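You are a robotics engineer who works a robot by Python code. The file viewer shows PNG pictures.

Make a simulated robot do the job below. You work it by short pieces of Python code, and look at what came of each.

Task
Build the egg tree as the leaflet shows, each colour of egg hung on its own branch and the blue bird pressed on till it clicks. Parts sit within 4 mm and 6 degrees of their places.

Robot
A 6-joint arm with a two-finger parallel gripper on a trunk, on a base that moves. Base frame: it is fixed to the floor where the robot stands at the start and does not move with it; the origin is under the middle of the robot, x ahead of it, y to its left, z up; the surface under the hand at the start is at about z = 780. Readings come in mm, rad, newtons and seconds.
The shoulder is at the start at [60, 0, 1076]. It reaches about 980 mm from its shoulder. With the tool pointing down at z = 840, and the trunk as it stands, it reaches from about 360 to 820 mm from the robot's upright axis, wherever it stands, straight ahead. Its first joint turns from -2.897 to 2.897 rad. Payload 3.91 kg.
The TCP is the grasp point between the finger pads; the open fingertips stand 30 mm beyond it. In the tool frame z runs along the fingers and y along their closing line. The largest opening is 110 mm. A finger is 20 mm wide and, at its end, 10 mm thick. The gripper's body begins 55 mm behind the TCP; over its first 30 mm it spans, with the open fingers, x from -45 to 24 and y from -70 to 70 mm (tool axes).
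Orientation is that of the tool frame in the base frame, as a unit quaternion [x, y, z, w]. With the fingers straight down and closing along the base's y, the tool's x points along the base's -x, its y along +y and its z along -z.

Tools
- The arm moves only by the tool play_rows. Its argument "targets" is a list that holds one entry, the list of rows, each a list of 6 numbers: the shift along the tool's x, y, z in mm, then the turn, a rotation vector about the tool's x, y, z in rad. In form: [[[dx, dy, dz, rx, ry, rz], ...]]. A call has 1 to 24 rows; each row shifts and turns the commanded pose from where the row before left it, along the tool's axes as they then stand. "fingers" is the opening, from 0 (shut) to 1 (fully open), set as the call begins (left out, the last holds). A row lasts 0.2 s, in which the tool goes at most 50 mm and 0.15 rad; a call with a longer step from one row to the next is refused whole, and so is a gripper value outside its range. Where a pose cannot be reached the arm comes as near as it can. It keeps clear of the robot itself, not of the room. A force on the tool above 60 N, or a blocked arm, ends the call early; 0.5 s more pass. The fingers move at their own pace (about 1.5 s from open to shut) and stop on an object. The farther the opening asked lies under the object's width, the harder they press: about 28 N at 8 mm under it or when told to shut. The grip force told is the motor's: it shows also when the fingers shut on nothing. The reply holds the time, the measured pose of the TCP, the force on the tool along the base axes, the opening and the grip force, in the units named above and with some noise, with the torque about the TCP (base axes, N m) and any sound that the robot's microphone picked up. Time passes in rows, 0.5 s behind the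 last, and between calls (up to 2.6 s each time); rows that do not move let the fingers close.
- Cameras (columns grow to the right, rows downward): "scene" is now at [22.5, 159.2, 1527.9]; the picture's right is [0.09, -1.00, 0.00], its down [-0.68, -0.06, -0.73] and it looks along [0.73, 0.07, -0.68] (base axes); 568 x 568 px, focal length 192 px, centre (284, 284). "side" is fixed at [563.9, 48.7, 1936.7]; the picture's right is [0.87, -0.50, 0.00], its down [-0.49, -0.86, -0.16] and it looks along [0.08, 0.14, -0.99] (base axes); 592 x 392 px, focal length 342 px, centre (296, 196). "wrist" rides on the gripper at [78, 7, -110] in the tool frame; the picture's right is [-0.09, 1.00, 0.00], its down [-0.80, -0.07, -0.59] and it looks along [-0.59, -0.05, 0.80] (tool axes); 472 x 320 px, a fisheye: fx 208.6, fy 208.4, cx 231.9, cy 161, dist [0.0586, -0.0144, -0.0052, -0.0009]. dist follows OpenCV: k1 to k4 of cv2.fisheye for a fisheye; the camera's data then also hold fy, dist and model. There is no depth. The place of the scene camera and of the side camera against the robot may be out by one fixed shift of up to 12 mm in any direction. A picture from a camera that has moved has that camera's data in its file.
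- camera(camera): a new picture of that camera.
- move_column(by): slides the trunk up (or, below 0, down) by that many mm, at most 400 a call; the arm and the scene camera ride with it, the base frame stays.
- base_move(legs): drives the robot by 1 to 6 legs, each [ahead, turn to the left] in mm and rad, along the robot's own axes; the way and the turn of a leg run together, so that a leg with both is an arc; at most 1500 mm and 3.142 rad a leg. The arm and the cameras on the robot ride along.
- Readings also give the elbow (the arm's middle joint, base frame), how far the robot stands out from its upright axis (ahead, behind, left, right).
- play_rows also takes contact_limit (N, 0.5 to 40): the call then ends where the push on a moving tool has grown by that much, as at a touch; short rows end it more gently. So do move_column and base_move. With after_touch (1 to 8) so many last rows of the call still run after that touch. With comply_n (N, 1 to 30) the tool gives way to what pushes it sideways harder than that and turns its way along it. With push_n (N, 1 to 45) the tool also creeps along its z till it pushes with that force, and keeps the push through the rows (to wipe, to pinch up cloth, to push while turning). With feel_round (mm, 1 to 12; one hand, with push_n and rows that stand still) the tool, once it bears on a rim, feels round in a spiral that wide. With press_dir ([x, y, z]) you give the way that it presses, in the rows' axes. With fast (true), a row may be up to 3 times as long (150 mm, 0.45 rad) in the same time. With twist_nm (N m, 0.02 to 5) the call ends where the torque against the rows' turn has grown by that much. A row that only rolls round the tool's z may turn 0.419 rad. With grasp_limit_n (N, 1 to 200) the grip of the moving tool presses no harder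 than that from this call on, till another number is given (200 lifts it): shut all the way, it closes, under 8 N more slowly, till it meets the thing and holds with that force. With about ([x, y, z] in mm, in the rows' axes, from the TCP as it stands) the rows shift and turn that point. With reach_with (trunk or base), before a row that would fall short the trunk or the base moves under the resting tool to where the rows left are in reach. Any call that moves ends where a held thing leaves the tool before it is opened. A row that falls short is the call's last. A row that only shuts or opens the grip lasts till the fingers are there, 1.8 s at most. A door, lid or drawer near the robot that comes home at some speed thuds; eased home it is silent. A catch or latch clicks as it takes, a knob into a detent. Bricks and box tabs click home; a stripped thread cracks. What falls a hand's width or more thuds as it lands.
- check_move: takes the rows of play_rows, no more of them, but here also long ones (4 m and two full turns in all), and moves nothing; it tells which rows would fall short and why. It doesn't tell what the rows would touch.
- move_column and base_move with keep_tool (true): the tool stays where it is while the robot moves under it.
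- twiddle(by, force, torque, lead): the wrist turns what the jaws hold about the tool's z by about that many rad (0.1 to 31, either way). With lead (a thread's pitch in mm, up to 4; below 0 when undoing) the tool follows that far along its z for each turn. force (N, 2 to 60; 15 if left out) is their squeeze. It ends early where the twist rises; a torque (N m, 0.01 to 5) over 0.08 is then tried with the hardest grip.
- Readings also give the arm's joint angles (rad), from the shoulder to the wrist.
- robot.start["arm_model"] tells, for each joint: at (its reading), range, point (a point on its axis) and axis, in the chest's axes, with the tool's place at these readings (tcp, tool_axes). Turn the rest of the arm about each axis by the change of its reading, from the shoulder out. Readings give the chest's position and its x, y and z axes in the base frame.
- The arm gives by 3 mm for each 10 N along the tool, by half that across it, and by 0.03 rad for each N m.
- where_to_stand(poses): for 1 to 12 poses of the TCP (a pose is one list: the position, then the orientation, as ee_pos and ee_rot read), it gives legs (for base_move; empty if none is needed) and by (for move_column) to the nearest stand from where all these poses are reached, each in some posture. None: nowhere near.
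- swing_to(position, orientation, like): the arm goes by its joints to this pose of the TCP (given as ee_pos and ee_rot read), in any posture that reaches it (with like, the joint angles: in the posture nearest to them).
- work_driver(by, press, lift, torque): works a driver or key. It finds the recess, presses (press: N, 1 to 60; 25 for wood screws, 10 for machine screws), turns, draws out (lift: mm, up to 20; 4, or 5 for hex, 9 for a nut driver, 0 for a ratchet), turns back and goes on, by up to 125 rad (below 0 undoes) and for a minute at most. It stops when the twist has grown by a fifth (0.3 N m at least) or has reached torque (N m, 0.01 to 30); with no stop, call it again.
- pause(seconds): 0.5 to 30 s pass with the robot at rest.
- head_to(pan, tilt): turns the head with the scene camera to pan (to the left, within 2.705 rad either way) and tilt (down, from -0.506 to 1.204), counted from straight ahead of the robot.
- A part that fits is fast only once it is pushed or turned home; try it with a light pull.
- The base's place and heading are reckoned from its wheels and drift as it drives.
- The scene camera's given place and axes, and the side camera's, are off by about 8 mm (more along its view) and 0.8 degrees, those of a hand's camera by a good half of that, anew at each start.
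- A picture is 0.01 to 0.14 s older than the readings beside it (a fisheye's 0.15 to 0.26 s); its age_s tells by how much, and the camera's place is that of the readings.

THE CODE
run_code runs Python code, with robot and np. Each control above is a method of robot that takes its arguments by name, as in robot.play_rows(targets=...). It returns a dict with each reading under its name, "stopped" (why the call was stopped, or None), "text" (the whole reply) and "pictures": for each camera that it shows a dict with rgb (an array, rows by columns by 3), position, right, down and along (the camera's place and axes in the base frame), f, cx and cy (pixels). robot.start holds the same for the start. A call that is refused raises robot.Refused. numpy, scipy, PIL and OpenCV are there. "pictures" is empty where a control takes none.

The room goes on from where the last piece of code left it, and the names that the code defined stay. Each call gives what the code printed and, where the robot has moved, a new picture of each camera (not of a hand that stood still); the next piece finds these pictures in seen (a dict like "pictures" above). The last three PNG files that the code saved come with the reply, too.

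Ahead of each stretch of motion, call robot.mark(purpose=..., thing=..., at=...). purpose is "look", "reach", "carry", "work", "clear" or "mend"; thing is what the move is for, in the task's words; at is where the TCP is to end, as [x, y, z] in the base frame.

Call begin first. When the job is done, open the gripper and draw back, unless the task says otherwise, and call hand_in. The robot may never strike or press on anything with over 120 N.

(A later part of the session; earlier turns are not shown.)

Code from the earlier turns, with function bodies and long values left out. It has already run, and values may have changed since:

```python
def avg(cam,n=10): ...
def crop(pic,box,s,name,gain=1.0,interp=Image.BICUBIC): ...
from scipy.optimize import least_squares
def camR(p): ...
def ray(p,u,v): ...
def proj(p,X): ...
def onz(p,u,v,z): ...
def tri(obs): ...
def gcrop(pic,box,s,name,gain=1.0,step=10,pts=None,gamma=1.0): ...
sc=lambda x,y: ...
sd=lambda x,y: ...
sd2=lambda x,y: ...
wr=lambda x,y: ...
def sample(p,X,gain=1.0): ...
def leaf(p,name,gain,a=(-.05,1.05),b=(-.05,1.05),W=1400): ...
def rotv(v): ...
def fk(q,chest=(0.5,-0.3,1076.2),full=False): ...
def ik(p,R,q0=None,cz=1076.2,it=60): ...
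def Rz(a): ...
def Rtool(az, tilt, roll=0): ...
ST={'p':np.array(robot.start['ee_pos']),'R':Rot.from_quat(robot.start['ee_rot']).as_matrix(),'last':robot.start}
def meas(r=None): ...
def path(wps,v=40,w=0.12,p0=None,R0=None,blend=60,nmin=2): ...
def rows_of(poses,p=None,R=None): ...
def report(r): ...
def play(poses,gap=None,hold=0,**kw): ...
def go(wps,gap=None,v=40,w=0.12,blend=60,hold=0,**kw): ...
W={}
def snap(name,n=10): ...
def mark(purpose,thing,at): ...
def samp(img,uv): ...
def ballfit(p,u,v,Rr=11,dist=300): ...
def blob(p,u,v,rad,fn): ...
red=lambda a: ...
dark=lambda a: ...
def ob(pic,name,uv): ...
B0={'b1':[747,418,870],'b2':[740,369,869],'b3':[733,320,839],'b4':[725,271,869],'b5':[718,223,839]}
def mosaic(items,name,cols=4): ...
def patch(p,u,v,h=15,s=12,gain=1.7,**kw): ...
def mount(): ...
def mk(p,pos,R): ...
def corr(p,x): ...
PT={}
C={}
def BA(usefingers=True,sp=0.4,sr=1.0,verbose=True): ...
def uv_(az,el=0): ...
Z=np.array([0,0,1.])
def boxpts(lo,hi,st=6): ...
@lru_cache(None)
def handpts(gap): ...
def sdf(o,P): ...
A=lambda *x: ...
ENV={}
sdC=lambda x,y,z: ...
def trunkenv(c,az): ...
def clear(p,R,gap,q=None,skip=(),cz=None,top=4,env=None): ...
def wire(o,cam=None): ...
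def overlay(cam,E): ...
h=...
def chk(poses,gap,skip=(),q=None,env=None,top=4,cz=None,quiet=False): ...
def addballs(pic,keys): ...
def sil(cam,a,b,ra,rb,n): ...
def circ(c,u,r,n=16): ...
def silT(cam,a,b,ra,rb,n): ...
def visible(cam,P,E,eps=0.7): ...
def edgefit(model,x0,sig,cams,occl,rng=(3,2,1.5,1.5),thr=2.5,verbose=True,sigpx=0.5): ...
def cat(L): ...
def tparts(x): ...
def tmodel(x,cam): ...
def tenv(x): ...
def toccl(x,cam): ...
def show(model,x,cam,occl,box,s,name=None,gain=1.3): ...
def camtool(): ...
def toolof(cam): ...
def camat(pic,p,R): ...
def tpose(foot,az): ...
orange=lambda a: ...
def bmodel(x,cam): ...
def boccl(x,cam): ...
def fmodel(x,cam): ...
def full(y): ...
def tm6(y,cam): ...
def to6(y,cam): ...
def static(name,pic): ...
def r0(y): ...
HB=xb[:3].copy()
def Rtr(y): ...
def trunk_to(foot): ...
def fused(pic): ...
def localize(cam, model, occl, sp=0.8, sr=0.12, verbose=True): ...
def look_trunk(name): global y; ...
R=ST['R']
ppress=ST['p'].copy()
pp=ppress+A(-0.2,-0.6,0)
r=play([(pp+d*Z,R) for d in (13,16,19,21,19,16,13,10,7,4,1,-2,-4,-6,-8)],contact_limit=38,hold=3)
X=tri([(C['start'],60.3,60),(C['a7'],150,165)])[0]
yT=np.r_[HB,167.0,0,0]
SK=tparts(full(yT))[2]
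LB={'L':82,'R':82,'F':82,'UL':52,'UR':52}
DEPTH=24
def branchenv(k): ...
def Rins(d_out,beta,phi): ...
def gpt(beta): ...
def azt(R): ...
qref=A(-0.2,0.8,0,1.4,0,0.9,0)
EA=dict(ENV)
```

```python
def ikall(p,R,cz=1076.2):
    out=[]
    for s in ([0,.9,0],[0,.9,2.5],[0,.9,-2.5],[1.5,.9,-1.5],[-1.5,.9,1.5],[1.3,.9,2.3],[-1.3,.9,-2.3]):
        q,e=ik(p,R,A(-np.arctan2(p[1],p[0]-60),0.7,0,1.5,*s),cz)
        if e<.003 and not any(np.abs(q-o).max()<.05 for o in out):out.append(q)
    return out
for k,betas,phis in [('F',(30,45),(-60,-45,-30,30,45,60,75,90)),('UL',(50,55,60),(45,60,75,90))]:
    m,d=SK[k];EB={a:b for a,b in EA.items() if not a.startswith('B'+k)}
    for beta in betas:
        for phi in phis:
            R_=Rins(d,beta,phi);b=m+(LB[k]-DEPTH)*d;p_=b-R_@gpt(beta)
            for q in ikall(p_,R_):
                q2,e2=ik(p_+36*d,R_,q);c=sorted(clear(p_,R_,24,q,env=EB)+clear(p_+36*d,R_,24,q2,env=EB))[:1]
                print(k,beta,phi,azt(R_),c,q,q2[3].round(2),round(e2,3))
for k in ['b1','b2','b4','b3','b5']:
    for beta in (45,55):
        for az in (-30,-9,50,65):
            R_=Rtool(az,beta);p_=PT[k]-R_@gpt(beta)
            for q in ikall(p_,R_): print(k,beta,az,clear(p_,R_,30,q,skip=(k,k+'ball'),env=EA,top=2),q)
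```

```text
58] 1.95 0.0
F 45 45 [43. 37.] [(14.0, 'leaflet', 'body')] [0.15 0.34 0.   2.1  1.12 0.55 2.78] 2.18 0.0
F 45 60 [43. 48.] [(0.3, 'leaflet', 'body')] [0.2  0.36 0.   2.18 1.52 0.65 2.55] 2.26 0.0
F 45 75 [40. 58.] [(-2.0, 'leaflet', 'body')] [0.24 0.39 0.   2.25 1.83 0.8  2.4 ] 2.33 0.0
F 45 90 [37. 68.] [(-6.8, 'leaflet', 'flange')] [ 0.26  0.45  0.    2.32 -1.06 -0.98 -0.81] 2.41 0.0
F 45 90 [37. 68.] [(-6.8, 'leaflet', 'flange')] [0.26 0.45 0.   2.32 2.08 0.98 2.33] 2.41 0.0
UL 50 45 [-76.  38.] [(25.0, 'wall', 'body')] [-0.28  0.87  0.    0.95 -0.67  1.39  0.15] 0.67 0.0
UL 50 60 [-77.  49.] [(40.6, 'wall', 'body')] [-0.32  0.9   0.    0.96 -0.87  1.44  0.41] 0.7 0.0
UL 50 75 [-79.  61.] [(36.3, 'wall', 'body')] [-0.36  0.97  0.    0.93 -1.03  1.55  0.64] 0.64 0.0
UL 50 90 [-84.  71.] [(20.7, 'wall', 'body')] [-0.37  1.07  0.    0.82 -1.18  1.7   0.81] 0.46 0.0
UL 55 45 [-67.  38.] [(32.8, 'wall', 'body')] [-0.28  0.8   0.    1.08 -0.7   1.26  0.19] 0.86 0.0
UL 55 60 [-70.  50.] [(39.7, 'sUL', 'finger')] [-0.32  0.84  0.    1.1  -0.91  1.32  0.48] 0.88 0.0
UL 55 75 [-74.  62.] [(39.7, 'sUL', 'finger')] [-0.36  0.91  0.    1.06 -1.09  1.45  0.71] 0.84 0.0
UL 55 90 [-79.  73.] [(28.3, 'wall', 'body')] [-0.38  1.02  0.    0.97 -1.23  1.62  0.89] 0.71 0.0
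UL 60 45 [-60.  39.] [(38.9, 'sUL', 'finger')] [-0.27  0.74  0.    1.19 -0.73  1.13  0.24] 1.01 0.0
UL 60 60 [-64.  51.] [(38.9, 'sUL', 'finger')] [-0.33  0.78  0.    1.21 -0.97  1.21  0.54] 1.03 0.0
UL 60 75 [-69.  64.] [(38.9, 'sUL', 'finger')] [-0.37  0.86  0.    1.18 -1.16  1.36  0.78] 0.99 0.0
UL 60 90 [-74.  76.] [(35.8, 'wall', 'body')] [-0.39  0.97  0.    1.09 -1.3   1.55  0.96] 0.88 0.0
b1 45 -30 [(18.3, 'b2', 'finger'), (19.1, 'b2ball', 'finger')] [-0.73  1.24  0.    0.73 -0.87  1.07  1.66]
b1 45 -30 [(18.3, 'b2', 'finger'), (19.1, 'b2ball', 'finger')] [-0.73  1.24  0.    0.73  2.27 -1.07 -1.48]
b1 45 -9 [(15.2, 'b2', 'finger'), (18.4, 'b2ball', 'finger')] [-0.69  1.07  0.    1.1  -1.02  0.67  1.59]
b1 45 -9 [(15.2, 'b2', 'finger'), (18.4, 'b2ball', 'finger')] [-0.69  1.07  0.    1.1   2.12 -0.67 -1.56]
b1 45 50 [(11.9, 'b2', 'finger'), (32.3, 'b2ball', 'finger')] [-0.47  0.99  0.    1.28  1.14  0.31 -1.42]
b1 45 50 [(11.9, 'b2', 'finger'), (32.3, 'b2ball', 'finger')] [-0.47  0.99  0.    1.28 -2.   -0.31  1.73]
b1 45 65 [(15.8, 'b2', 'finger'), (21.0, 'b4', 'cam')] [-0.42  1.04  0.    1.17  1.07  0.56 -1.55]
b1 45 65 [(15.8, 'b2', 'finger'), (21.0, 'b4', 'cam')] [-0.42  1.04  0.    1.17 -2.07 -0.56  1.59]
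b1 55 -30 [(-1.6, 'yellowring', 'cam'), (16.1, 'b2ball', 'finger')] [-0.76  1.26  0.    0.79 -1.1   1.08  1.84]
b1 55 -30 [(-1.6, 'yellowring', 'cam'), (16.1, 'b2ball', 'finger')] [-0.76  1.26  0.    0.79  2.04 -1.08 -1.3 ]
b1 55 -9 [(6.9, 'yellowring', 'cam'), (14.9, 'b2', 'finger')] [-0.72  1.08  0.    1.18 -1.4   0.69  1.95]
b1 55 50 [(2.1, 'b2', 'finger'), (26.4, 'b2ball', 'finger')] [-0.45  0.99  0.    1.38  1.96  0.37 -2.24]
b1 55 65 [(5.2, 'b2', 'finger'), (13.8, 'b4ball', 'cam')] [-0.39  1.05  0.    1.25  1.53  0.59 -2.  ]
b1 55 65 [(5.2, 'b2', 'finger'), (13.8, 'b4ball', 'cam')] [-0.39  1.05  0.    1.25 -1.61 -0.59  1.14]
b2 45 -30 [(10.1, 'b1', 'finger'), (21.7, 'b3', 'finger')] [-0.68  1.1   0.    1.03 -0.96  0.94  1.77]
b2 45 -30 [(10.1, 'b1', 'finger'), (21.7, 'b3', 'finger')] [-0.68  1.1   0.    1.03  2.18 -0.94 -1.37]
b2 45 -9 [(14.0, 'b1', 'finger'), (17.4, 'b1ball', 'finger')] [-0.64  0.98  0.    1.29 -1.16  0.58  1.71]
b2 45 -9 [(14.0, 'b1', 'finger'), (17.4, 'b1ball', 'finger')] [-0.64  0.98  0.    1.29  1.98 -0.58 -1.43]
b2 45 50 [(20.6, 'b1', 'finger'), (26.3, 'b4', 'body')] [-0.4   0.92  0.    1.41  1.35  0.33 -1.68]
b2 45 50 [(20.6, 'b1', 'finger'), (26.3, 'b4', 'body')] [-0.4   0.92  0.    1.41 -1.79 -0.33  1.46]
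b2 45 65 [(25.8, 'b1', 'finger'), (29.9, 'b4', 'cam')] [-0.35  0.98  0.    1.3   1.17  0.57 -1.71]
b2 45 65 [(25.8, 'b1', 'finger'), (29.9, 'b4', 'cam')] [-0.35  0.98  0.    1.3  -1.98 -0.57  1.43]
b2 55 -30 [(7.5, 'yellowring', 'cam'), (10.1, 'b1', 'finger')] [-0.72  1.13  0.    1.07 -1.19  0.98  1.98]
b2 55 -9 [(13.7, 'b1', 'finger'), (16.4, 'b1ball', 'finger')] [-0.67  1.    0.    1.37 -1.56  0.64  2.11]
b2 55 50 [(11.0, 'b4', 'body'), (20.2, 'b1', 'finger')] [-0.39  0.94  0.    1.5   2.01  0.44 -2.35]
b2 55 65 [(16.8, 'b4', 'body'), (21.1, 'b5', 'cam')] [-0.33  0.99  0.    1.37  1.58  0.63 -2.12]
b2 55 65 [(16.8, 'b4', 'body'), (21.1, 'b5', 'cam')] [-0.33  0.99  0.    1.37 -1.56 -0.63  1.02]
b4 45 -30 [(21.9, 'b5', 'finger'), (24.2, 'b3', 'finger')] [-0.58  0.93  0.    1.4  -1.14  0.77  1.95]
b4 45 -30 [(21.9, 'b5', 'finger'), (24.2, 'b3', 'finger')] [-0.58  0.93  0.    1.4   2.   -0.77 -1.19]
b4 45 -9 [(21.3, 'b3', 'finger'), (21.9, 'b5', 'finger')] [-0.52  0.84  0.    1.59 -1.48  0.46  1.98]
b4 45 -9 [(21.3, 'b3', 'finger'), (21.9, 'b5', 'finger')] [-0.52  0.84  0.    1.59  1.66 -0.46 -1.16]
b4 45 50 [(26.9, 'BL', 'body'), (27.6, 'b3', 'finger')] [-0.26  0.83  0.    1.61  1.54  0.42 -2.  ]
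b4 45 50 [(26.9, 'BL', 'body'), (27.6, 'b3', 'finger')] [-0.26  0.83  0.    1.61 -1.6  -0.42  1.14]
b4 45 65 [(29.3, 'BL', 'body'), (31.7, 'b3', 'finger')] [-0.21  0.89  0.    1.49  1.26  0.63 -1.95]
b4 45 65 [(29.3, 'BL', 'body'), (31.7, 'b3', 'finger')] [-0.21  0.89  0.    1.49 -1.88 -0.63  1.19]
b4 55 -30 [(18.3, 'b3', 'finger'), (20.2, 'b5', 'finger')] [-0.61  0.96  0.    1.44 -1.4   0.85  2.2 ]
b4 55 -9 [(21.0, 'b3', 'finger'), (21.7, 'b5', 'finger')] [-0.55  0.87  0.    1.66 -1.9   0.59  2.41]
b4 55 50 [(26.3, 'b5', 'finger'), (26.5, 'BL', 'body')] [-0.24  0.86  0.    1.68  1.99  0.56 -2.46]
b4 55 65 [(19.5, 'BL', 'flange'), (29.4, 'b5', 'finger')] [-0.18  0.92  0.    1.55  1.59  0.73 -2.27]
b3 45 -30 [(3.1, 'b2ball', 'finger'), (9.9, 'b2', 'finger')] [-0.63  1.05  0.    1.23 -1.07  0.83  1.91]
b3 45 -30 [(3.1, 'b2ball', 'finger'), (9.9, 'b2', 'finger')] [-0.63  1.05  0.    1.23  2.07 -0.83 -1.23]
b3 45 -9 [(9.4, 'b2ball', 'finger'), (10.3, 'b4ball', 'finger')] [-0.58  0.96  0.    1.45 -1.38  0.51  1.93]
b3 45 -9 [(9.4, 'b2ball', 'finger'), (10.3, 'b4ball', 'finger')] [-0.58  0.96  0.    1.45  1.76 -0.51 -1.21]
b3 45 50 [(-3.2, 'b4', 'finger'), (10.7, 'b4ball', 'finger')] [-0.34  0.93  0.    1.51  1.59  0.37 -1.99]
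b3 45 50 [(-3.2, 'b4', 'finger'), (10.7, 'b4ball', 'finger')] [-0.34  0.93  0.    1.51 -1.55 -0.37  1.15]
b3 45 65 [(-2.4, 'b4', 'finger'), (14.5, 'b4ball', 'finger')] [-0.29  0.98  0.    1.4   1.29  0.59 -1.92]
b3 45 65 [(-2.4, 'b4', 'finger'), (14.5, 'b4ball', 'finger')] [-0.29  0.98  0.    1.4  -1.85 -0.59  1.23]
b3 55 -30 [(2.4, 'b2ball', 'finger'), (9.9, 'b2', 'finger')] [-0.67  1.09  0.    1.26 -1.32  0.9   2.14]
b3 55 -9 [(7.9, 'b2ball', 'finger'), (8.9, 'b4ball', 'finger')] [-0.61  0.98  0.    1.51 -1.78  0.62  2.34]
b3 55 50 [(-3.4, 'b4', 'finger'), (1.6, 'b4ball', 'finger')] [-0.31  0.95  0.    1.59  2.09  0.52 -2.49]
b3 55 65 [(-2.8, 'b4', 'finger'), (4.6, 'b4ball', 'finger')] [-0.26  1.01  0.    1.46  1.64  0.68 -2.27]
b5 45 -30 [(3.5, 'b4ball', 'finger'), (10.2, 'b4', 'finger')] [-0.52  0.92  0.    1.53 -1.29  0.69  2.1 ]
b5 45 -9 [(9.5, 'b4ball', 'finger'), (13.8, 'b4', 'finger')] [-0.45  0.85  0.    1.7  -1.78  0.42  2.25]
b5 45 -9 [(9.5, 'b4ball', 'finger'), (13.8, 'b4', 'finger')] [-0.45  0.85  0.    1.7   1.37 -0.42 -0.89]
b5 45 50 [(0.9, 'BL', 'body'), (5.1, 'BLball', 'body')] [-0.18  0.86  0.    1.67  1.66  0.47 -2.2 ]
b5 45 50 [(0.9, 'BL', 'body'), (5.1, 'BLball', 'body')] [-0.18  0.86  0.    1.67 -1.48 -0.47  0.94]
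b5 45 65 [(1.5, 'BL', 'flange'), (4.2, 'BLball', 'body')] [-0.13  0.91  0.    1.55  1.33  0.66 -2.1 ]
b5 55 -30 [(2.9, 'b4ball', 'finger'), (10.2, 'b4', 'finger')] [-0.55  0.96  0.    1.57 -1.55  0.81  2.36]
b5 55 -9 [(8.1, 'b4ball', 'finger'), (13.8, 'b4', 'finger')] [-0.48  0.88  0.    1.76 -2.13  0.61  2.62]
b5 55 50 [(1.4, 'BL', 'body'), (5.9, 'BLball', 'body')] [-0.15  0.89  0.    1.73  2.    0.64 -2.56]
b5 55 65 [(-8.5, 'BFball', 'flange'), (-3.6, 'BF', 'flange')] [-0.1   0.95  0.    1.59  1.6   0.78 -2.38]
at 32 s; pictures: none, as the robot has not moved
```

```python
for k,betas,phis in [('F',(35,45,55),(-60,-45,-30,20,30,45,60))]:
    m,d=SK[k];EB={a:b for a,b in EA.items() if not a.startswith('B'+k)}
    for beta in betas:
        for phi in phis:
            R_=Rins(d,beta,phi);b=m+(LB[k]-DEPTH)*d;p_=b-R_@gpt(beta)
            for q in ikall(p_,R_):
                q2,e2=ik(p_+36*d,R_,q);c=sorted(clear(p_,R_,24,q,env=EB)+clear(p_+36*d,R_,24,q2,env=EB))[:2]
                print(k,beta,phi,azt(R_),c,q,q2[4:].round(2),round(e2,3))
```

```text
F 35 -60 [-55.  48.] [(3.6, 'leaflet', 'body'), (20.2, 'leaflet', 'body')] [-0.36  0.42  0.    2.05 -1.2   0.88 -2.41] [-1.17  0.91 -2.42] 0.0
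F 35 -45 [-53.  39.] [(18.5, 'leaflet', 'body'), (36.5, 'leaflet', 'body')] [-0.31  0.38  0.    2.03 -1.03  0.77 -2.39] [-1.    0.8  -2.39] 0.0
F 35 -30 [-46.  32.] [(33.6, 'leaflet', 'body'), (53.6, 'leaflet', 'body')] [-0.24  0.35  0.    2.02 -0.84  0.66 -2.39] [-0.82  0.69 -2.39] 0.0
F 35 20 [12. 27.] [(22.0, 'leaflet', 'body'), (40.3, 'leaflet', 'body')] [-0.01  0.27  0.    2.12  0.32  0.3  -2.94] [ 0.27  0.32 -2.87] 0.0
F 35 20 [12. 27.] [(22.0, 'leaflet', 'body'), (40.3, 'leaflet', 'body')] [-0.01  0.27  0.    2.12 -2.83 -0.3   0.21] [-2.86 -0.32  0.27] 0.013
F 35 45 [27. 39.] [(1.7, 'leaflet', 'body'), (14.2, 'leaflet', 'body')] [0.09 0.27 0.   2.21 1.41 0.35 2.55] [1.35 0.34 2.63] 0.0
F 35 60 [29. 48.] [(-1.2, 'leaflet', 'body'), (-0.1, 'leaflet', 'body')] [0.14 0.29 0.   2.27 1.84 0.48 2.3 ] [1.8  0.47 2.35] 0.0
F 45 -60 [-69.  48.] [(20.8, 'leaflet', 'body'), (43.0, 'leaflet', 'body')] [-0.36  0.51  0.    1.91 -1.03  1.04 -2.55] [-1.01  1.06 -2.54] 0.0
F 45 -45 [-69.  37.] [(37.1, 'leaflet', 'body'), (60.4, 'leaflet', 'body')] [-0.3   0.46  0.    1.88 -0.84  0.94 -2.55] [-0.83  0.96 -2.54] 0.0
F 45 -30 [-64.  27.] [(51.5, 'leaflet', 'body'), (51.8, 'trunk2', 'cam')] [-0.23  0.43  0.    1.88 -0.64  0.84 -2.58] [-0.63  0.86 -2.56] 0.0
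F 45 45 [43. 37.] [(14.0, 'leaflet', 'body'), (31.1, 'leaflet', 'body')] [0.15 0.34 0.   2.1  1.12 0.55 2.78] [1.1  0.56 2.82] 0.0
F 45 60 [43. 48.] [(0.3, 'leaflet', 'body'), (11.9, 'leaflet', 'body')] [0.2  0.36 0.   2.18 1.52 0.65 2.55] [1.5  0.65 2.57] 0.0
F 55 -60 [-82.  50.] [(39.2, 'leaflet', 'body'), (65.5, 'leaflet', 'body')] [-0.36  0.6   0.    1.77 -0.91  1.22 -2.64] [-0.9   1.23 -2.62] 0.0
F 55 -45 [-85.  37.] [(54.2, 'leaflet', 'body'), (63.5, 'trunk2', 'body')] [-0.29  0.55  0.    1.74 -0.72  1.13 -2.66] [-0.71  1.14 -2.64] 0.0
F 55 -30 [-87.  25.] [(36.2, 'trunk2', 'cam'), (42.9, 'peg', 'cam')] [-0.22  0.51  0.    1.74 -0.51  1.04 -2.69] [-0.5   1.05 -2.67] 0.0
F 55 45 [59. 37.] [(26.5, 'leaflet', 'body'), (48.6, 'leaflet', 'body')] [0.19 0.41 0.   1.99 0.98 0.76 2.88] [0.97 0.77 2.9 ] 0.0
F 55 60 [56. 50.] [(9.7, 'leaflet', 'body'), (28.2, 'leaflet', 'body')] [0.25 0.43 0.   2.07 1.32 0.83 2.68] [1.31 0.83 2.69] 0.0
at 32 s; pictures: none, as the robot has not moved
```

```python
DIM={'rr':3.9,'rb':11.2,'tip':38.,'long':82.,'short':52.}
def axis2(u0,a,b):
    e=np.cross(u0,[0.0,1,0.02] if abs(u0[2])>.9 else Z);e/=np.linalg.norm(e);f=np.cross(u0,e);u=u0+np.radians(a)*e+np.radians(b)*f;return u/np.linalg.norm(u)
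def sph(cam,c,r,n=24):
    v=cam['position']-c;D=np.linalg.norm(v);v/=D;return circ(c+v*r*r/D,v,r*np.sqrt(1-(r/D)**2),n)
def brmodel(c,u,L,cam,rr=None,rb=None):
    rr=rr or DIM['rr'];rb=rb or DIM['rb'];w='tp' in cam
    return cat([sph(cam,c,rb,28 if w else 14),silT(cam,c+13*u,c+34*u,rr,rr,7 if w else 3),silT(cam,c-13*u,c-(L-4)*u,rr,rr,max(2,int(L/3 if w else L/8)))])
def broccl(c,u,L): return [('cap',c,c,DIM['rb']),('cyl',c-L*u,c+38*u,DIM['rr'])]
for k in('b1','b2'):
    edgefit(lambda x,c:brmodel(x[:3],axis2(Z,x[3],x[4]),56,c,x[5],x[6]),np.r_[PT[k],0,0,3.9,11.2],[2,2,2,3,3,1,1],[C[a] for a in('a3','a4','a5')],lambda x,c:broccl(x[:3],axis2(Z,x[3],x[4]),56))
BR={k:[PT[k]+A(-1,-2,0),Z.copy()] for k in B0}
def setbr(k):
    c,u=BR[k];ENV[k]=('cyl',c-(c[2]-790)*u,c+39*u,4);ENV[k+'ball']=('cap',c,c,11.5)
for k in BR:setbr(k)
R=ST['R'];p=ST['p']+10*Z
RB=Rtool(-30,45);pB=BR['b4'][0]-RB@gpt(45);pre=pB-38*uv_(-30)+14*Z
ps=path([(p+72*uv_(74)+22*Z,R),(A(690,190,985),Rtool(-70,47)),(pre+A(-8,-5,25),Rtool(-35,45)),(pre,RB)],v=30,p0=p,blend=35)
c,q=chk(ps,48,skip=('trunk','trunk2'))
```

```text
fit [751.88 418.25 870.01  -0.     0.01   4.02  11.78] 
 sd [0.15 0.09 0.12 0.3  0.2  0.06 0.06] n [59, 66, 68] med px 0.13
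fit [743.83 368.91 870.16   0.3    0.04   3.93  11.67] 
 sd [0.11 0.1  0.12 0.24 0.22 0.06 0.07] n [64, 75, 75] med px 0.135
n 17 ikerr 0.0 maxdq 0.11 min|q5| 0.79 qend [-0.63  0.87  0.    1.48 -1.13  0.79  2.  ] [(12.5, 'sF', 'finger', 0), (13.2, 'sL', 'finger', 0), (13.3, 'sR', 'finger', 0), (26.1, 'b3', 'finger', 16)]
at 32 s; pictures: none, as the robot has not moved
```

```python
DIM.update(rr=4.0,rb=11.7)
mark('clear','trunk of the egg tree',p+72*uv_(74)+22*Z)
r=play([(p-5*Z,R),(p-0.5*Z,R)])
r=play([(p,R)],gap=48,hold=1)
mark('reach','long branch',pB)
r=play(ps[:5],hold=1);snap('a13');r=play(path([(A(690,190,985),Rtool(-70,47)),(pre+A(-8,-5,25),Rtool(-35,45)),(pre,RB)],v=30,blend=35),gap=30,hold=2)
def look_br(name,keys,extra=()):
    cam=fused(snap(name));C[name]=cam;return cam
cam=look_br('c1',BR);D3=avg('side',8);S3=avg('scene',8)
gcrop(cam,(0,0,400,210),3.5,'a.png',1.3,step=20,pts=overlay(cam,{k:o for k,o in ENV.items() if k[0] in'bst' and k!='table'}))
gcrop(static('side',D3),(270,105,375,275),7,'b.png',1.3)
```

```text
stopped: None | pos [703.3  10.8 927.8] err [-0.55  0.7   0.39] rerr(deg) [-0.21 -0.33 -0.15] F [2.3, -1.3, -1.3] T [-0.09, -0.2, 0.02] gap 24.6 28.4 q [-0.227, 1.155, 0.0, 0.93, -0.716, 1.663, 2.342] chest [0.6, -1.6, 1076.0]
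   extra {"joints allow a turn about the tool's z of": [0.524, -5.236]}
stopped: None | pos [703.1  11.5 928.5] err [-0.75  1.4   0.59] rerr(deg) [-0.2   0.11 -0.17] F [0.8, 0.2, 0.3] T [0.01, 0.04, 0.02] gap 47.9 0.1 q [-0.227, 1.157, 0.0, 0.929, -0.714, 1.67, 2.335] chest [0.3, -1.5, 1076.4]
   extra {"joints allow a turn about the tool's z of": [0.524, -5.236]}
stopped: None | pos [715.  109.  958.6] err [-0.57  2.99  0.23] rerr(deg) [-0.03 -0.08  0.02] F [-0.4, 0.3, 0.4] T [0.0, -0.01, 0.01] gap 47.9 0.0 q [-0.368, 1.164, 0.0, 0.815, -0.721, 1.712, 2.241] chest [0.6, -1.5, 1076.4]
   extra {"joints allow a turn about the tool's z of": [0.698, -5.236]}
a13 cam in tool [  78.71    7.95 -109.43] sd [0. 0. 0.] imgsd 3.552352477883484
stopped: None | pos [685.9 295.4 927.6] err [0.33 3.05 0.15] rerr(deg) [ 0.06 -0.03  0.18] F [0.3, 0.6, 0.6] T [0.01, 0.01, 0.02] gap 29.5 0.0 q [-0.634, 0.867, 0.0, 1.484, -1.138, 0.794, 1.998] chest [0.3, -1.4, 1076.4]
   extra {'mean force': [0.23, 0.1, 0.03], "joints allow a turn about the tool's z of": [0.873, -4.887]}
c1 cam in tool [  78.47    6.69 -109.84] sd [0. 0. 0.] imgsd 4.173389561574586
at 39 s; pictures: scene, wrist, side, a.png, b.png
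```

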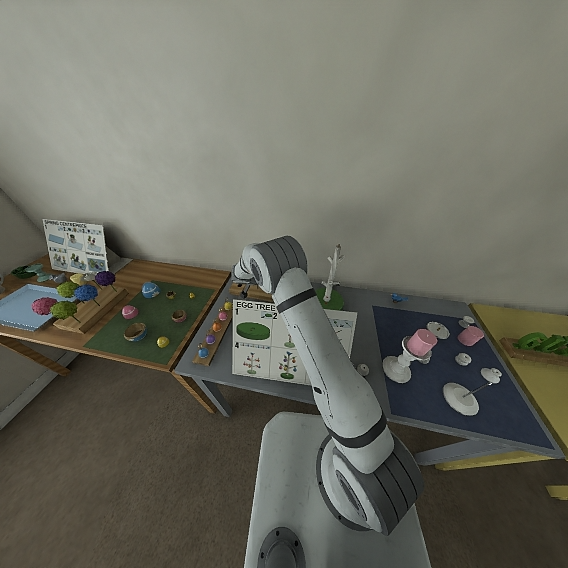

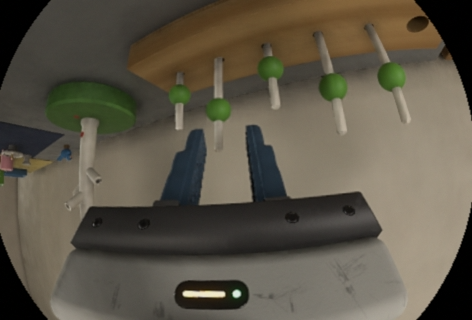

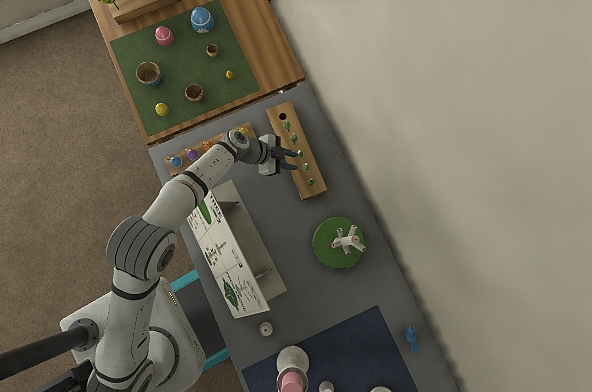

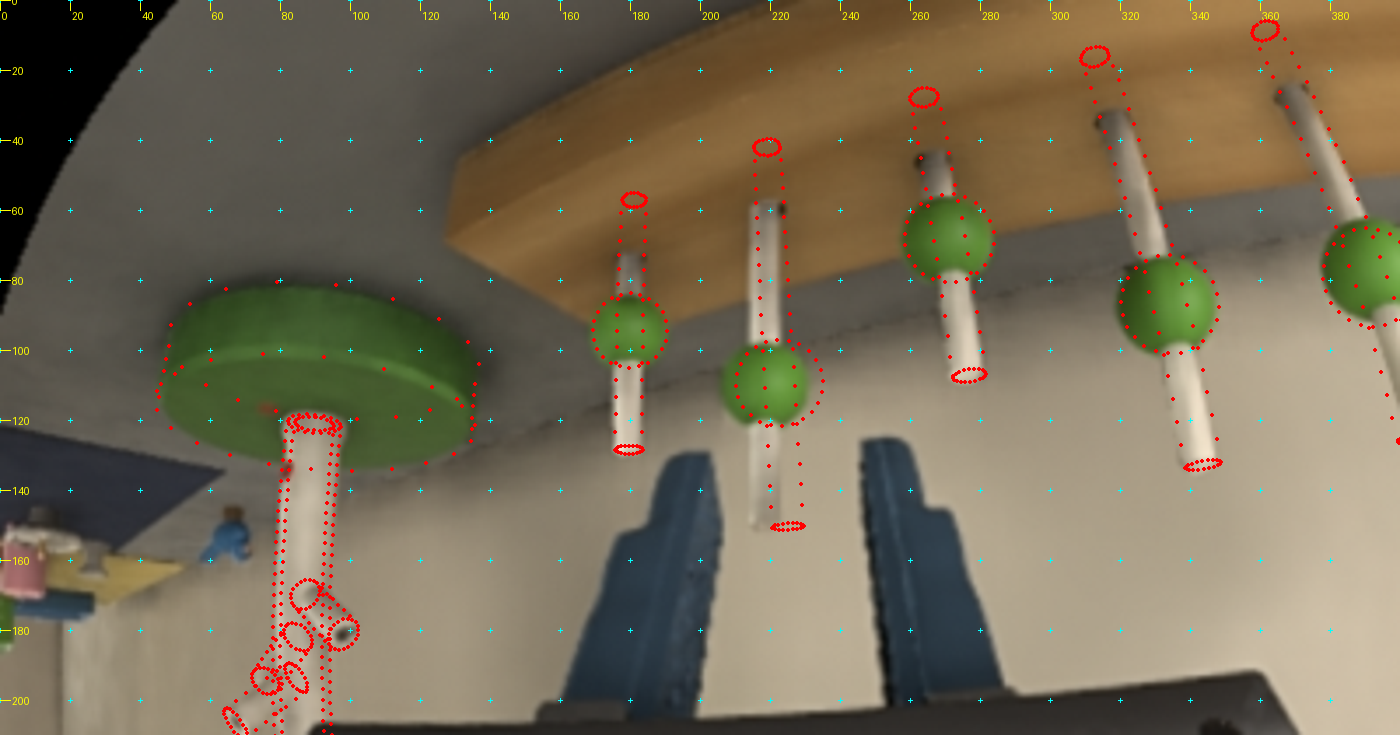

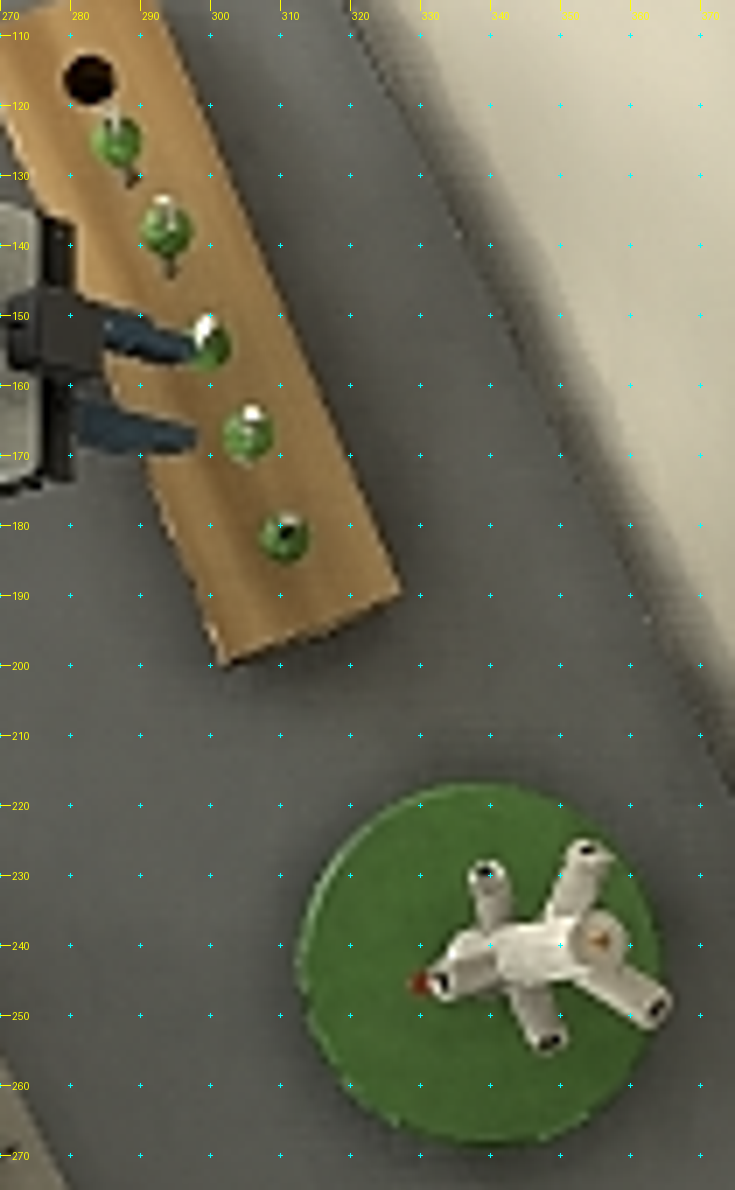

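```python
LEN={'b1':82,'b2':82,'b4':82,'b3':52,'b5':52}
def handoccl(p,R,gap):
    g=gap/2
    return [('box',p+R@A(*c),R,A(*h)) for c,h in [((0,g+5,17),(14,9,17)),((0,-g-5,17),(14,9,17)),((0,g+9,-25),(14,13,34)),((0,-g-9,-25),(14,13,34)),((-10,0,-85),(40,72,35)),((0,0,-175),(48,48,75)),((75,8,-115),(30,28,28))]]
def armoccl():
    _,_,J,_=fk(np.array(ST['last']['joint angles']),ST['last']['chest position'],True)
    return handoccl(*meas(),ST['last']['finger_gap'])+[('cap',J[4],J[3],36),('cap',J[3],J[2],55),('cap',J[2],J[1],60)]
def sidecam(n=6):
    q=static('side',avg('side',n));q['held']=armoccl();return q
def fit_rack(k,cams):
    c,u=BR[k];L=LEN[k]-26;obs=[]
    for cam in cams:
        if visible(cam,(c+13*(cam['position']-c)/np.linalg.norm(cam['position']-c))[None],cam.get('held',[]))[0]:
            try:
                uv,_,n=ballfit(cam,*proj(cam,c),11.5,np.linalg.norm(cam['position']-c))
                if n>20:obs.append((cam,uv))
            except Exception: pass
    hole=c-L*u
    s=least_squares(lambda x:np.concatenate([(proj(cm,x)-uv)/.3 for cm,uv in obs]+[(x-c)/[3,3,1]]),c);c=s.x;u=(c-hole)/np.linalg.norm(c-hole)
    others=[o for j in BR if j!=k for o in broccl(*BR[j],LEN[j]-26)]
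    x=edgefit(lambda x,cm:brmodel(x[:3],axis2(u,x[3],x[4]),L,cm),np.r_[c,0,0],[2,2,2,2,2],cams,lambda x,cm:broccl(x[:3],axis2(u,x[3],x[4]),L)+others+cm.get('held',[]),verbose=False)
    BR[k]=[x[:3],axis2(u,x[3],x[4])];setbr(k);print(k,len(obs),x[:3],'lean deg',np.degrees(BR[k][1][:2]),'hole',x[:3]-L*BR[k][1])
cs=sidecam()
for k in BR: fit_rack(k,[C['c1'],cs])
def pickpose(k,az,beta,lean=0.5):
    c,u=BR[k];L=LEN[k]-26;R0=Rtool(az,beta);yv=R0[:,1];u2=u-(1-lean)*(u@yv)*yv;u2/=np.linalg.norm(u2);c2=c-(L+10)*u+(L+10)*u2
    R=rotv(np.cross(Z,u2))@R0;return c2-R@gpt(beta),R,u2
pB,RB,uB=pickpose('b4',-30,45,0.2);err=C['c1']['tp']-ST['p'];print('err',err)
ps=path([(pB-A(0.3,2.2,0),RB)],v=16);c,q=chk(ps,30,skip=('b4','b4ball'))
if c>10:
    play(ps,gap=24,hold=2);cam=look_br('c2',BR);fit_rack('b4',[cam,sidecam()])
    print('ball in tool',cam['tR'].T@(BR['b4'][0]-cam['tp']),'grip pt',cam['tR'].T@(BR['b4'][0]+32*BR['b4'][1]-cam['tp']),'hole',cam['tR'].T@(BR['b4'][0]-66*BR['b4'][1]-cam['tp']),gpt(45))
    gcrop(cam,(140,0,320,200),5,'a.png',1.3,pts=overlay(cam,{k:ENV[k] for k in('b4','b4ball')}))
```

```text
b1 2 [745.93 415.71 870.24] lean deg [-4.27  1.29] hole [750.1  414.44 814.41]
b2 2 [743.44 365.7  870.24] lean deg [-0.5   0.04] hole [743.93 365.66 814.24]
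b3 1 [736.25 316.49 840.23] lean deg [0.02 0.11] hole [736.24 316.44 814.23]
b4 2 [727.13 263.48 870.21] lean deg [ 0.09 -2.95] hole [727.04 266.36 814.28]
b5 2 [721.38 216.81 839.96] lean deg [ 3.17 -3.13] hole [719.94 218.23 814.04]
err [-0.35  3.26  0.01]
n 5 ikerr 0.0 maxdq 0.02 min|q5| 0.74 qend [-0.56  0.91  0.    1.42 -1.11  0.74  1.92] [(21.2, 'b5', 'finger', 4), (24.2, 'b3', 'finger', 1), (38.8, 'b5ball', 'finger', 4), (44.1, 'b2', 'body', 4)]
stopped: None | pos [718.6 269.8 913. ] err [-1.02  2.13 -0.67] rerr(deg) [-0.04  0.01  0.39] F [0.3, -0.1, -0.4] T [-0.01, 0.0, -0.01] gap 23.8 0.0 q [-0.564, 0.913, 0.0, 1.419, -1.112, 0.744, 1.923] chest [0.2, -1.4, 1076.4]
   extra {'mean force': [-0.07, 0.01, 0.28], "joints allow a turn about the tool's z of": [1.047, -4.887]}
c2 cam in tool [  76.82    8.78 -110.3 ] sd [0. 0. 0.] imgsd 4.659749544263615
b4 1 [725.69 263.53 870.31] lean deg [-1.49 -2.09] hole [727.15 265.57 814.37]
ball in tool [22.73 -2.77 37.9 ] grip pt [ 0.84 -3.96 14.59] hole [67.89 -0.31 85.97] [23.  0. 38.]
at 41 s; pictures: scene, wrist, side, a.png
```

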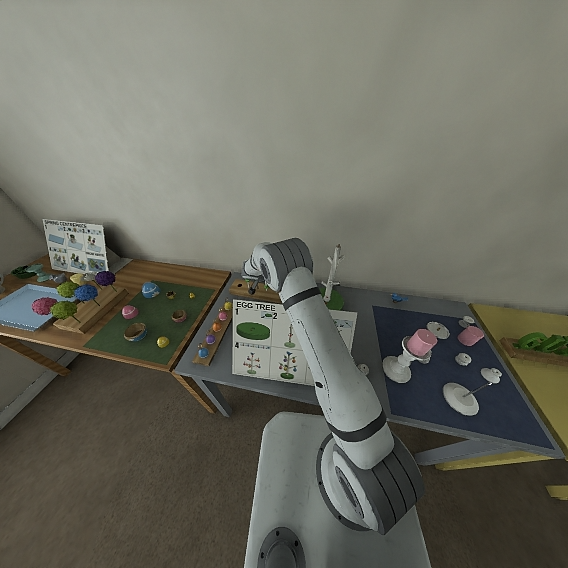

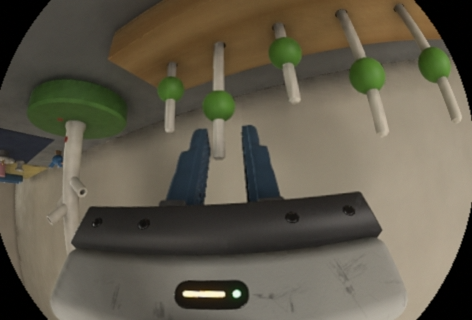

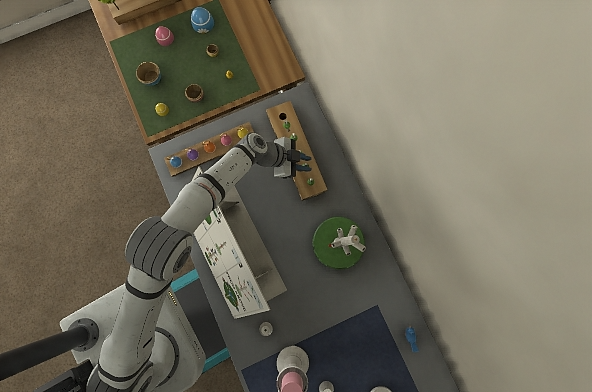

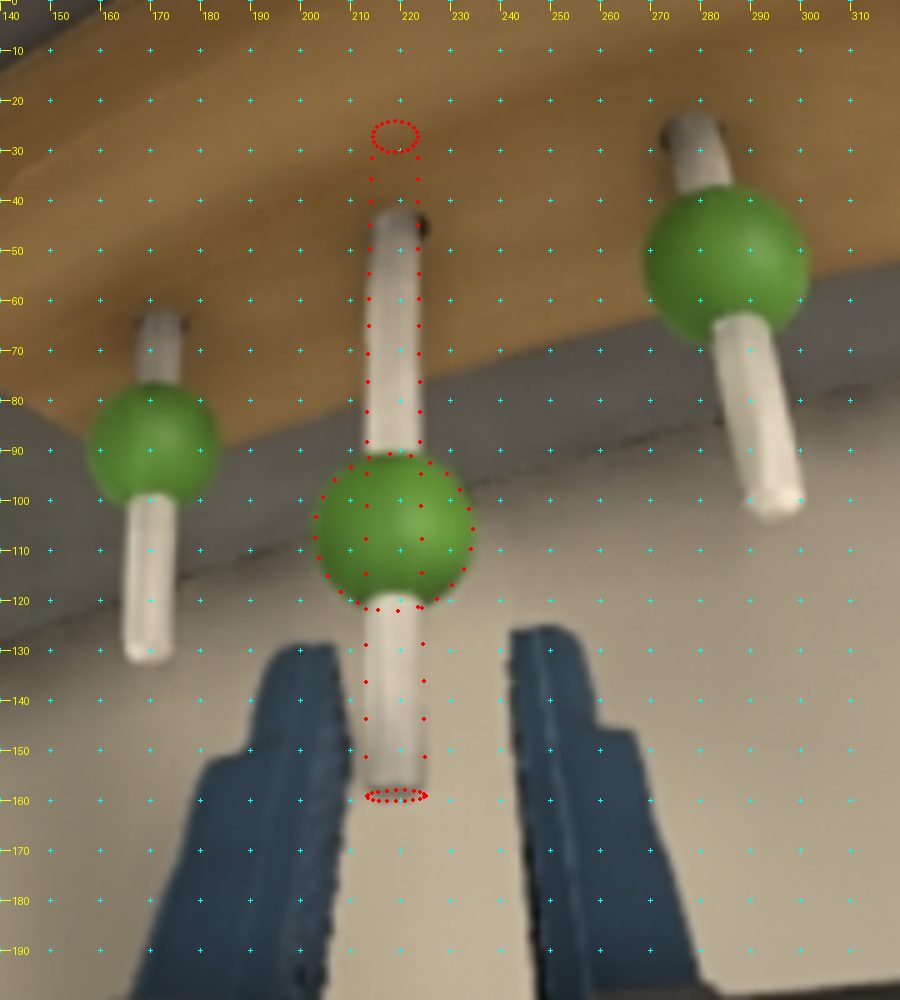

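```python
def grab_lift(k,thing,dest,h=36):
    p,R=ST['p'].copy(),ST['R']
    r=play([(p,R)],gap=0,hold=1);snap(k+'grip',6)
    mark('carry',thing,dest)
    return play([(p+d*Z,R) for d in np.linspace(0,h,9)[1:]],contact_limit=6)
m,d=SK['L'];RI=Rins(d,45,60);dest=m+58*d-RI@gpt(45)
r=grab_lift('b4','long branch',dest)
cam=look_br('c3',BR);cs=sidecam()
mosaic([gcrop(W['b4grip'],(170,0,280,180),6,None,1.3),gcrop(cam,(170,0,280,180),6,None,1.3)],'a.png',2)
```

```text
stopped: None | pos [718.8 270.  912.8] err [-0.82  2.33 -0.87] rerr(deg) [-0.11 -0.01  0.21] F [-0.3, -0.5, 0.1] T [-0.03, -0.03, -0.02] gap 6.4 28.5 q [-0.564, 0.915, 0.0, 1.419, -1.112, 0.744, 1.923] chest [0.2, -1.4, 1076.4]
   extra {'mean force': [0.16, -0.11, -0.02], "joints allow a turn about the tool's z of": [1.047, -4.887]}
b4grip cam in tool [  76.75    8.23 -110.43] sd [0. 0. 0.] imgsd 4.45139764659051
stopped: None | pos [719.4 269.7 950.8] err [-0.22  2.03  1.13] rerr(deg) [-0.17  0.    0.07] F [0.4, -0.7, -0.4] T [0.01, -0.04, 0.0] gap 6.4 27.8 q [-0.564, 0.857, 0.0, 1.415, -1.054, 0.771, 1.845] chest [0.2, -1.5, 1076.4]
   extra {"joints allow a turn about the tool's z of": [1.047, -4.712]}
c3 cam in tool [  76.53    7.54 -109.74] sd [0. 0. 0.] imgsd 3.0658849467934837
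at 44 s; pictures: scene, wrist, side, a.png
```

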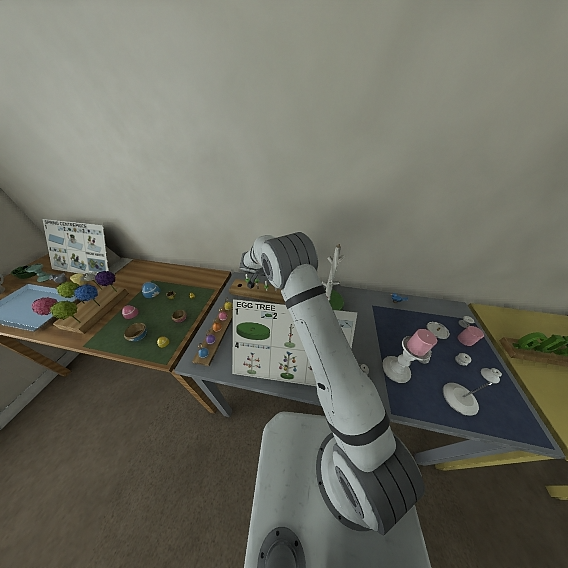

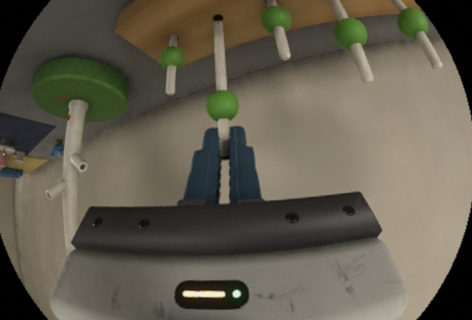

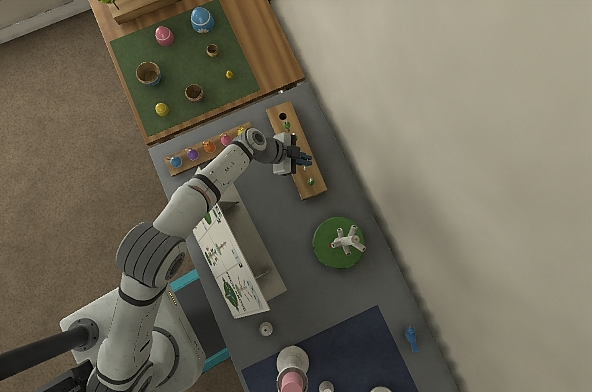

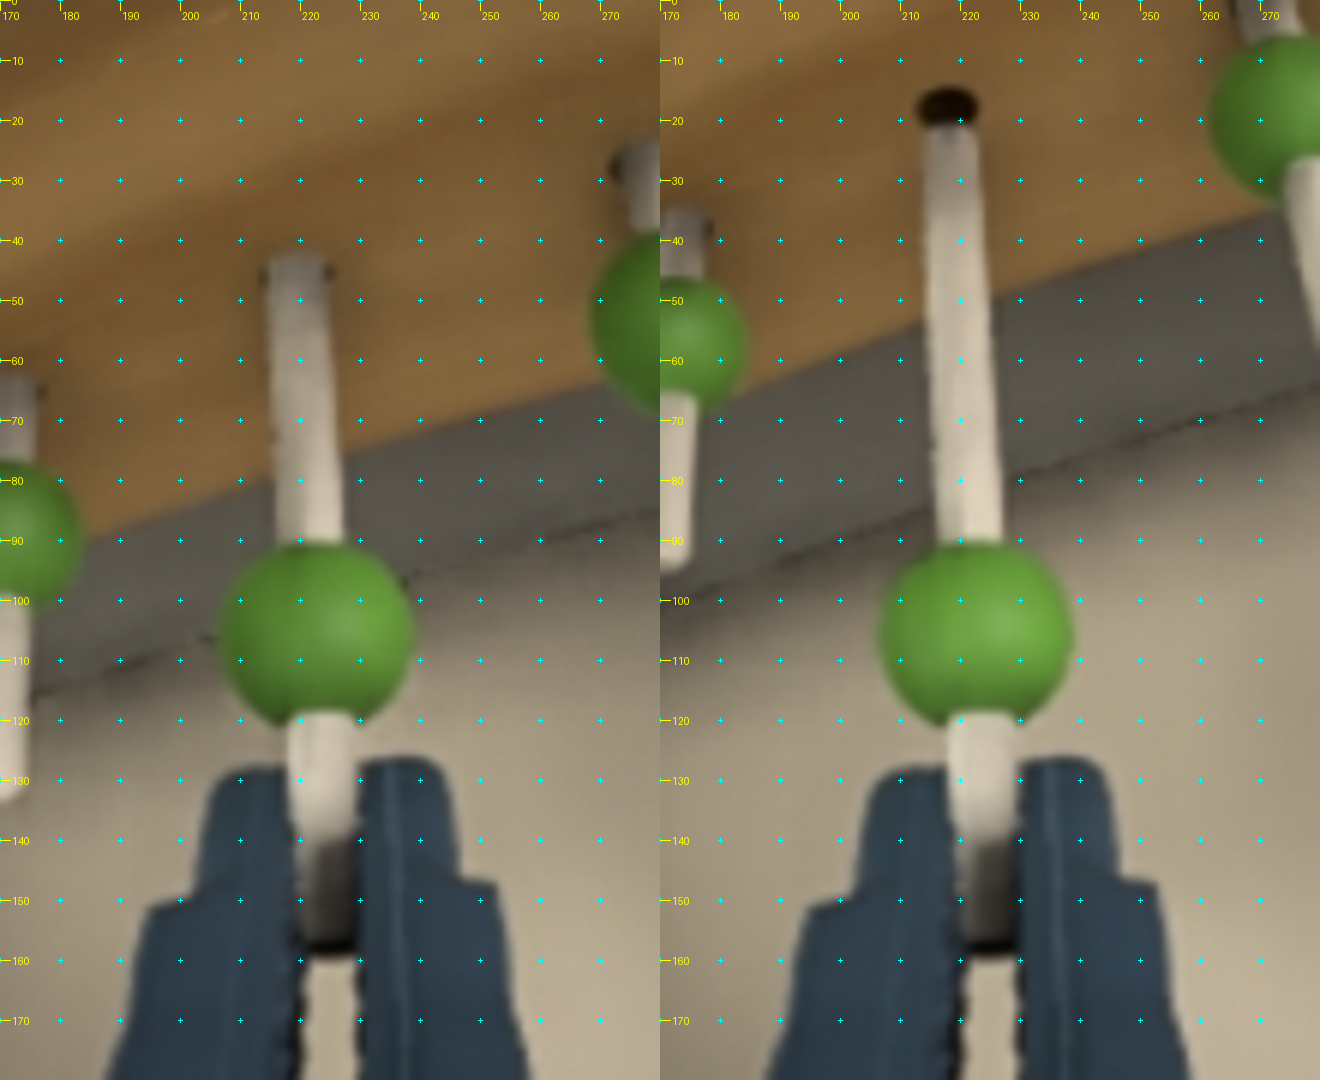

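```python
def hbmodel(c,u,L,cam):
    return cat([brmodel(c,u,L,cam),circ(c-L*u,u,3.6,12 if 'tp' in cam else 6)])
def inhand(name,ball,uu,L,sL=0.01,sb=1.5):
    cam=camat(W[name],np.zeros(3),np.eye(3));b0=np.degrees(np.arctan2(-uu[0],-uu[2]))
    def un(x): b,t=np.radians(x[3:5]);return -A(np.sin(b)*np.cos(t),np.sin(t),np.cos(b)*np.cos(t))
    uv,_,n=ballfit(cam,*proj(cam,ball*[1,0,1]),11.5,155);o,dd=ray(cam,*uv);ball=o+dd*((ball-o)@dd)
    x=edgefit(lambda x,c:hbmodel(x[:3],un(x),x[5],c),np.r_[ball,b0,0,L],[1,1,1,sb,1,sL],[cam],lambda x,c:broccl(x[:3],un(x),x[5]))
    return {'b':x[:3],'u':un(x),'L':x[5]}
c2=C['c2'];H=inhand('c3',c2['tR'].T@(BR['b4'][0]-c2['tp']),c2['tR'].T@BR['b4'][1],82,3,0.7)
def frame(u,y): 
    y=y-(y@u)*u;y/=np.linalg.norm(y);return np.array([u,y,np.cross(u,y)]).T
def inspose(k,phi,s):
    # s: distance of the rod's end from the socket's mouth (negative = inside)
    m,d=SK[k];R=frame(d,Rins(d,45,phi)[:,1])@frame(H['u'],A(0,1,0)).T;return m+(H['L']+s)*d-R@H['b'],R
def heldclear(ps,pts,rad,env=None,top=3):
    P=np.concatenate([p+pts@R.T for p,R in ps]);rr=np.tile(rad,len(ps));return sorted((round(float((sdf(o,P)-rr).min()),1),k,int((sdf(o,P)-rr).argmin()//len(pts))) for k,o in (env or ENV).items())[:top]
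def rodpts(): return np.r_[[H['b']],np.linspace(H['b'],H['b']-(H['L']-3)*H['u'],8)],np.r_[12,[4]*8]
def taken(k):
    BR.pop(k,None);ENV.pop(k,None);ENV.pop(k+'ball',None)
taken('b4')
cs=sidecam();yT=edgefit(tm6,yT,[.3,.3,.1,1,1,1],[cs],lambda y,c:to6(y,c)+c['held']);SK=tparts(full(yT))[2]
p10,RI=inspose('L',65,10)
ps=path([(ST['p']+A(-12,-8,38),ST['R']),(inspose('L',65,45)[0]+A(-6,0,4),RI),(p10,RI)],v=28,blend=40)
c,q=chk(ps,8);h=heldclear(ps[1:],*rodpts());print(h)
if c>15 and h[0][0]>7:
    play(ps,hold=2);cam=look_br('c4',BR);cs=sidecam()
    c_,u_=cam['tp']+cam['tR']@H['b'],cam['tR']@H['u']
    Ed={**tenv(full(yT)),**dict(enumerate(broccl(c_,u_,H['L'])))}
    gcrop(cam,(60,0,400,140),4,'a.png',1.3,pts=overlay(cam,Ed));gcrop(cs,(310,190,375,265),13,'b.png',1.3,pts=overlay(cs,dict(enumerate(broccl(c_,u_,H['L'])))))
```

```text
Traceback (most recent call last):
  File "code32", line 10, in <module>
    c2=C['c2'];H=inhand('c3',c2['tR'].T@(BR['b4'][0]-c2['tp']),c2['tR'].T@BR['b4'][1],82,3,0.7)
                 ~~~~~~^^^^^^^^^^^^^^^^^^^^^^^^^^^^^^^^^^^^^^^^^^^^^^^^^^^^^^^^^^^^^^^^^^^^^^^^
  File "code32", line 8, in inhand
    x=edgefit(lambda x,c:hbmodel(x[:3],un(x),x[5],c),np.r_[ball,b0,0,L],[1,1,1,sb,1,sL],[cam],lambda x,c:broccl(x[:3],un(x),x[5]))
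  File "code14", line 49, in edgefit
    so=least_squares(res,x,loss='cauchy',f_scale=1.2,x_scale=np.minimum(sig,1));x=so.x
  File "code14", line 48, in res
    return np.concatenate([((proj(c,model(x,c)[0][m[0]])-m[1])*m[2]).sum(1)*m[3]/sigpx for c,m in zip(cams,M)]+[(x-x0)/sig])
                                    ~~~~~~~~~~~~~^^^^^^
IndexError: boolean index did not match indexed array along axis 0; size of axis is 120 but size of corresponding boolean axis is 108
at 44 s; pictures: none, as the robot has not moved
```

```python
def brmodel(c,u,L,cam,rr=None,rb=None):
    rr=rr or DIM['rr'];rb=rb or DIM['rb'];w='tp' in cam
    return cat([sph(cam,c,rb,28 if w else 14),silT(cam,c+13*u,c+34*u,rr,rr,7 if w else 3),silT(cam,c-13*u,c-(L-4)*u,rr,rr,18 if w else 9)])
c2=C['c2'];H=inhand('c3',A(22.73,-2.77,37.9),c2['tR'].T@BR['b4'][1],82,3,0.7)
def frame(u,y): 
    y=y-(y@u)*u;y/=np.linalg.norm(y);return np.array([u,y,np.cross(u,y)]).T
def inspose(k,phi,s):
    # s: distance of the rod's end from the socket's mouth (negative = inside)
    m,d=SK[k];R=frame(d,Rins(d,45,phi)[:,1])@frame(H['u'],A(0,1,0)).T;return m+(H['L']+s)*d-R@H['b'],R
def heldclear(ps,pts,rad,env=None,top=3):
    P=np.concatenate([p+pts@R.T for p,R in ps]);rr=np.tile(rad,len(ps));return sorted((round(float((sdf(o,P)-rr).min()),1),k,int((sdf(o,P)-rr).argmin()//len(pts))) for k,o in (env or ENV).items())[:top]
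def rodpts(): return np.r_[[H['b']],np.linspace(H['b'],H['b']-(H['L']-3)*H['u'],8)],np.r_[12,[4]*8]
def taken(k):
    BR.pop(k,None);ENV.pop(k,None);ENV.pop(k+'ball',None)
taken('b4')
cs=sidecam();yT=edgefit(tm6,yT,[.3,.3,.1,1,1,1],[cs],lambda y,c:to6(y,c)+c['held']);SK=tparts(full(yT))[2]
p10,RI=inspose('L',65,10)
ps=path([(ST['p']+A(-12,-8,38),ST['R']),(inspose('L',65,45)[0]+A(-6,0,4),RI),(p10,RI)],v=28,blend=40)
c,q=chk(ps,8);h=heldclear(ps[1:],*rodpts());print(h)
if c>15 and h[0][0]>7:
    play(ps,hold=2);cam=look_br('c4',BR);cs=sidecam()
    c_,u_=cam['tp']+cam['tR']@H['b'],cam['tR']@H['u']
    Ed={**tenv(full(yT)),**dict(enumerate(broccl(c_,u_,H['L'])))}
    gcrop(cam,(60,0,400,140),4,'a.png',1.3,pts=overlay(cam,Ed));gcrop(cs,(310,190,375,265),13,'b.png',1.3,pts=overlay(cs,dict(enumerate(broccl(c_,u_,H['L'])))))
```

```text
fit [22.85  0.1  37.49 43.64 -0.15 84.63] 
 sd [0.31 0.1  0.78 0.95 0.13 1.61] n [72] med px 0.125
fit [700.26  -0.32 813.08 166.77  -0.18  -0.04] 
 sd [0.28 0.27 0.1  0.5  0.11 0.12] n [98] med px 0.145
n 15 ikerr 0.0 maxdq 0.14 min|q5| 0.77 qend [-0.45  0.8   0.    1.45 -1.12  1.    0.58] [(59.3, 'b5', 'finger', 0), (66.6, 'b3', 'finger', 0), (82.8, 'b2', 'body', 0), (84.5, 'b5ball', 'finger', 0)]
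[(9.1, 'sL', 13), (9.8, 'b5', 2), (18.0, 'b5ball', 2)]
stopped: None | pos [727.6 151.7 996.9] err [0.79 1.39 0.37] rerr(deg) [ 0.1   0.02 -0.06] F [0.3, 0.7, -0.9] T [0.01, -0.02, 0.0] gap 6.4 28.0 q [-0.452, 0.801, 0.0, 1.445, -1.115, 0.995, 0.581] chest [0.2, -1.4, 1076.4]
   extra {'mean force': [-0.02, -0.28, -0.28], "joints allow a turn about the tool's z of": [2.443, -3.491]}
c4 cam in tool [  78.07    6.21 -109.37] sd [0. 0. 0.] imgsd 5.948727133632222
at 48 s; pictures: scene, wrist, side, a.png, b.png
```

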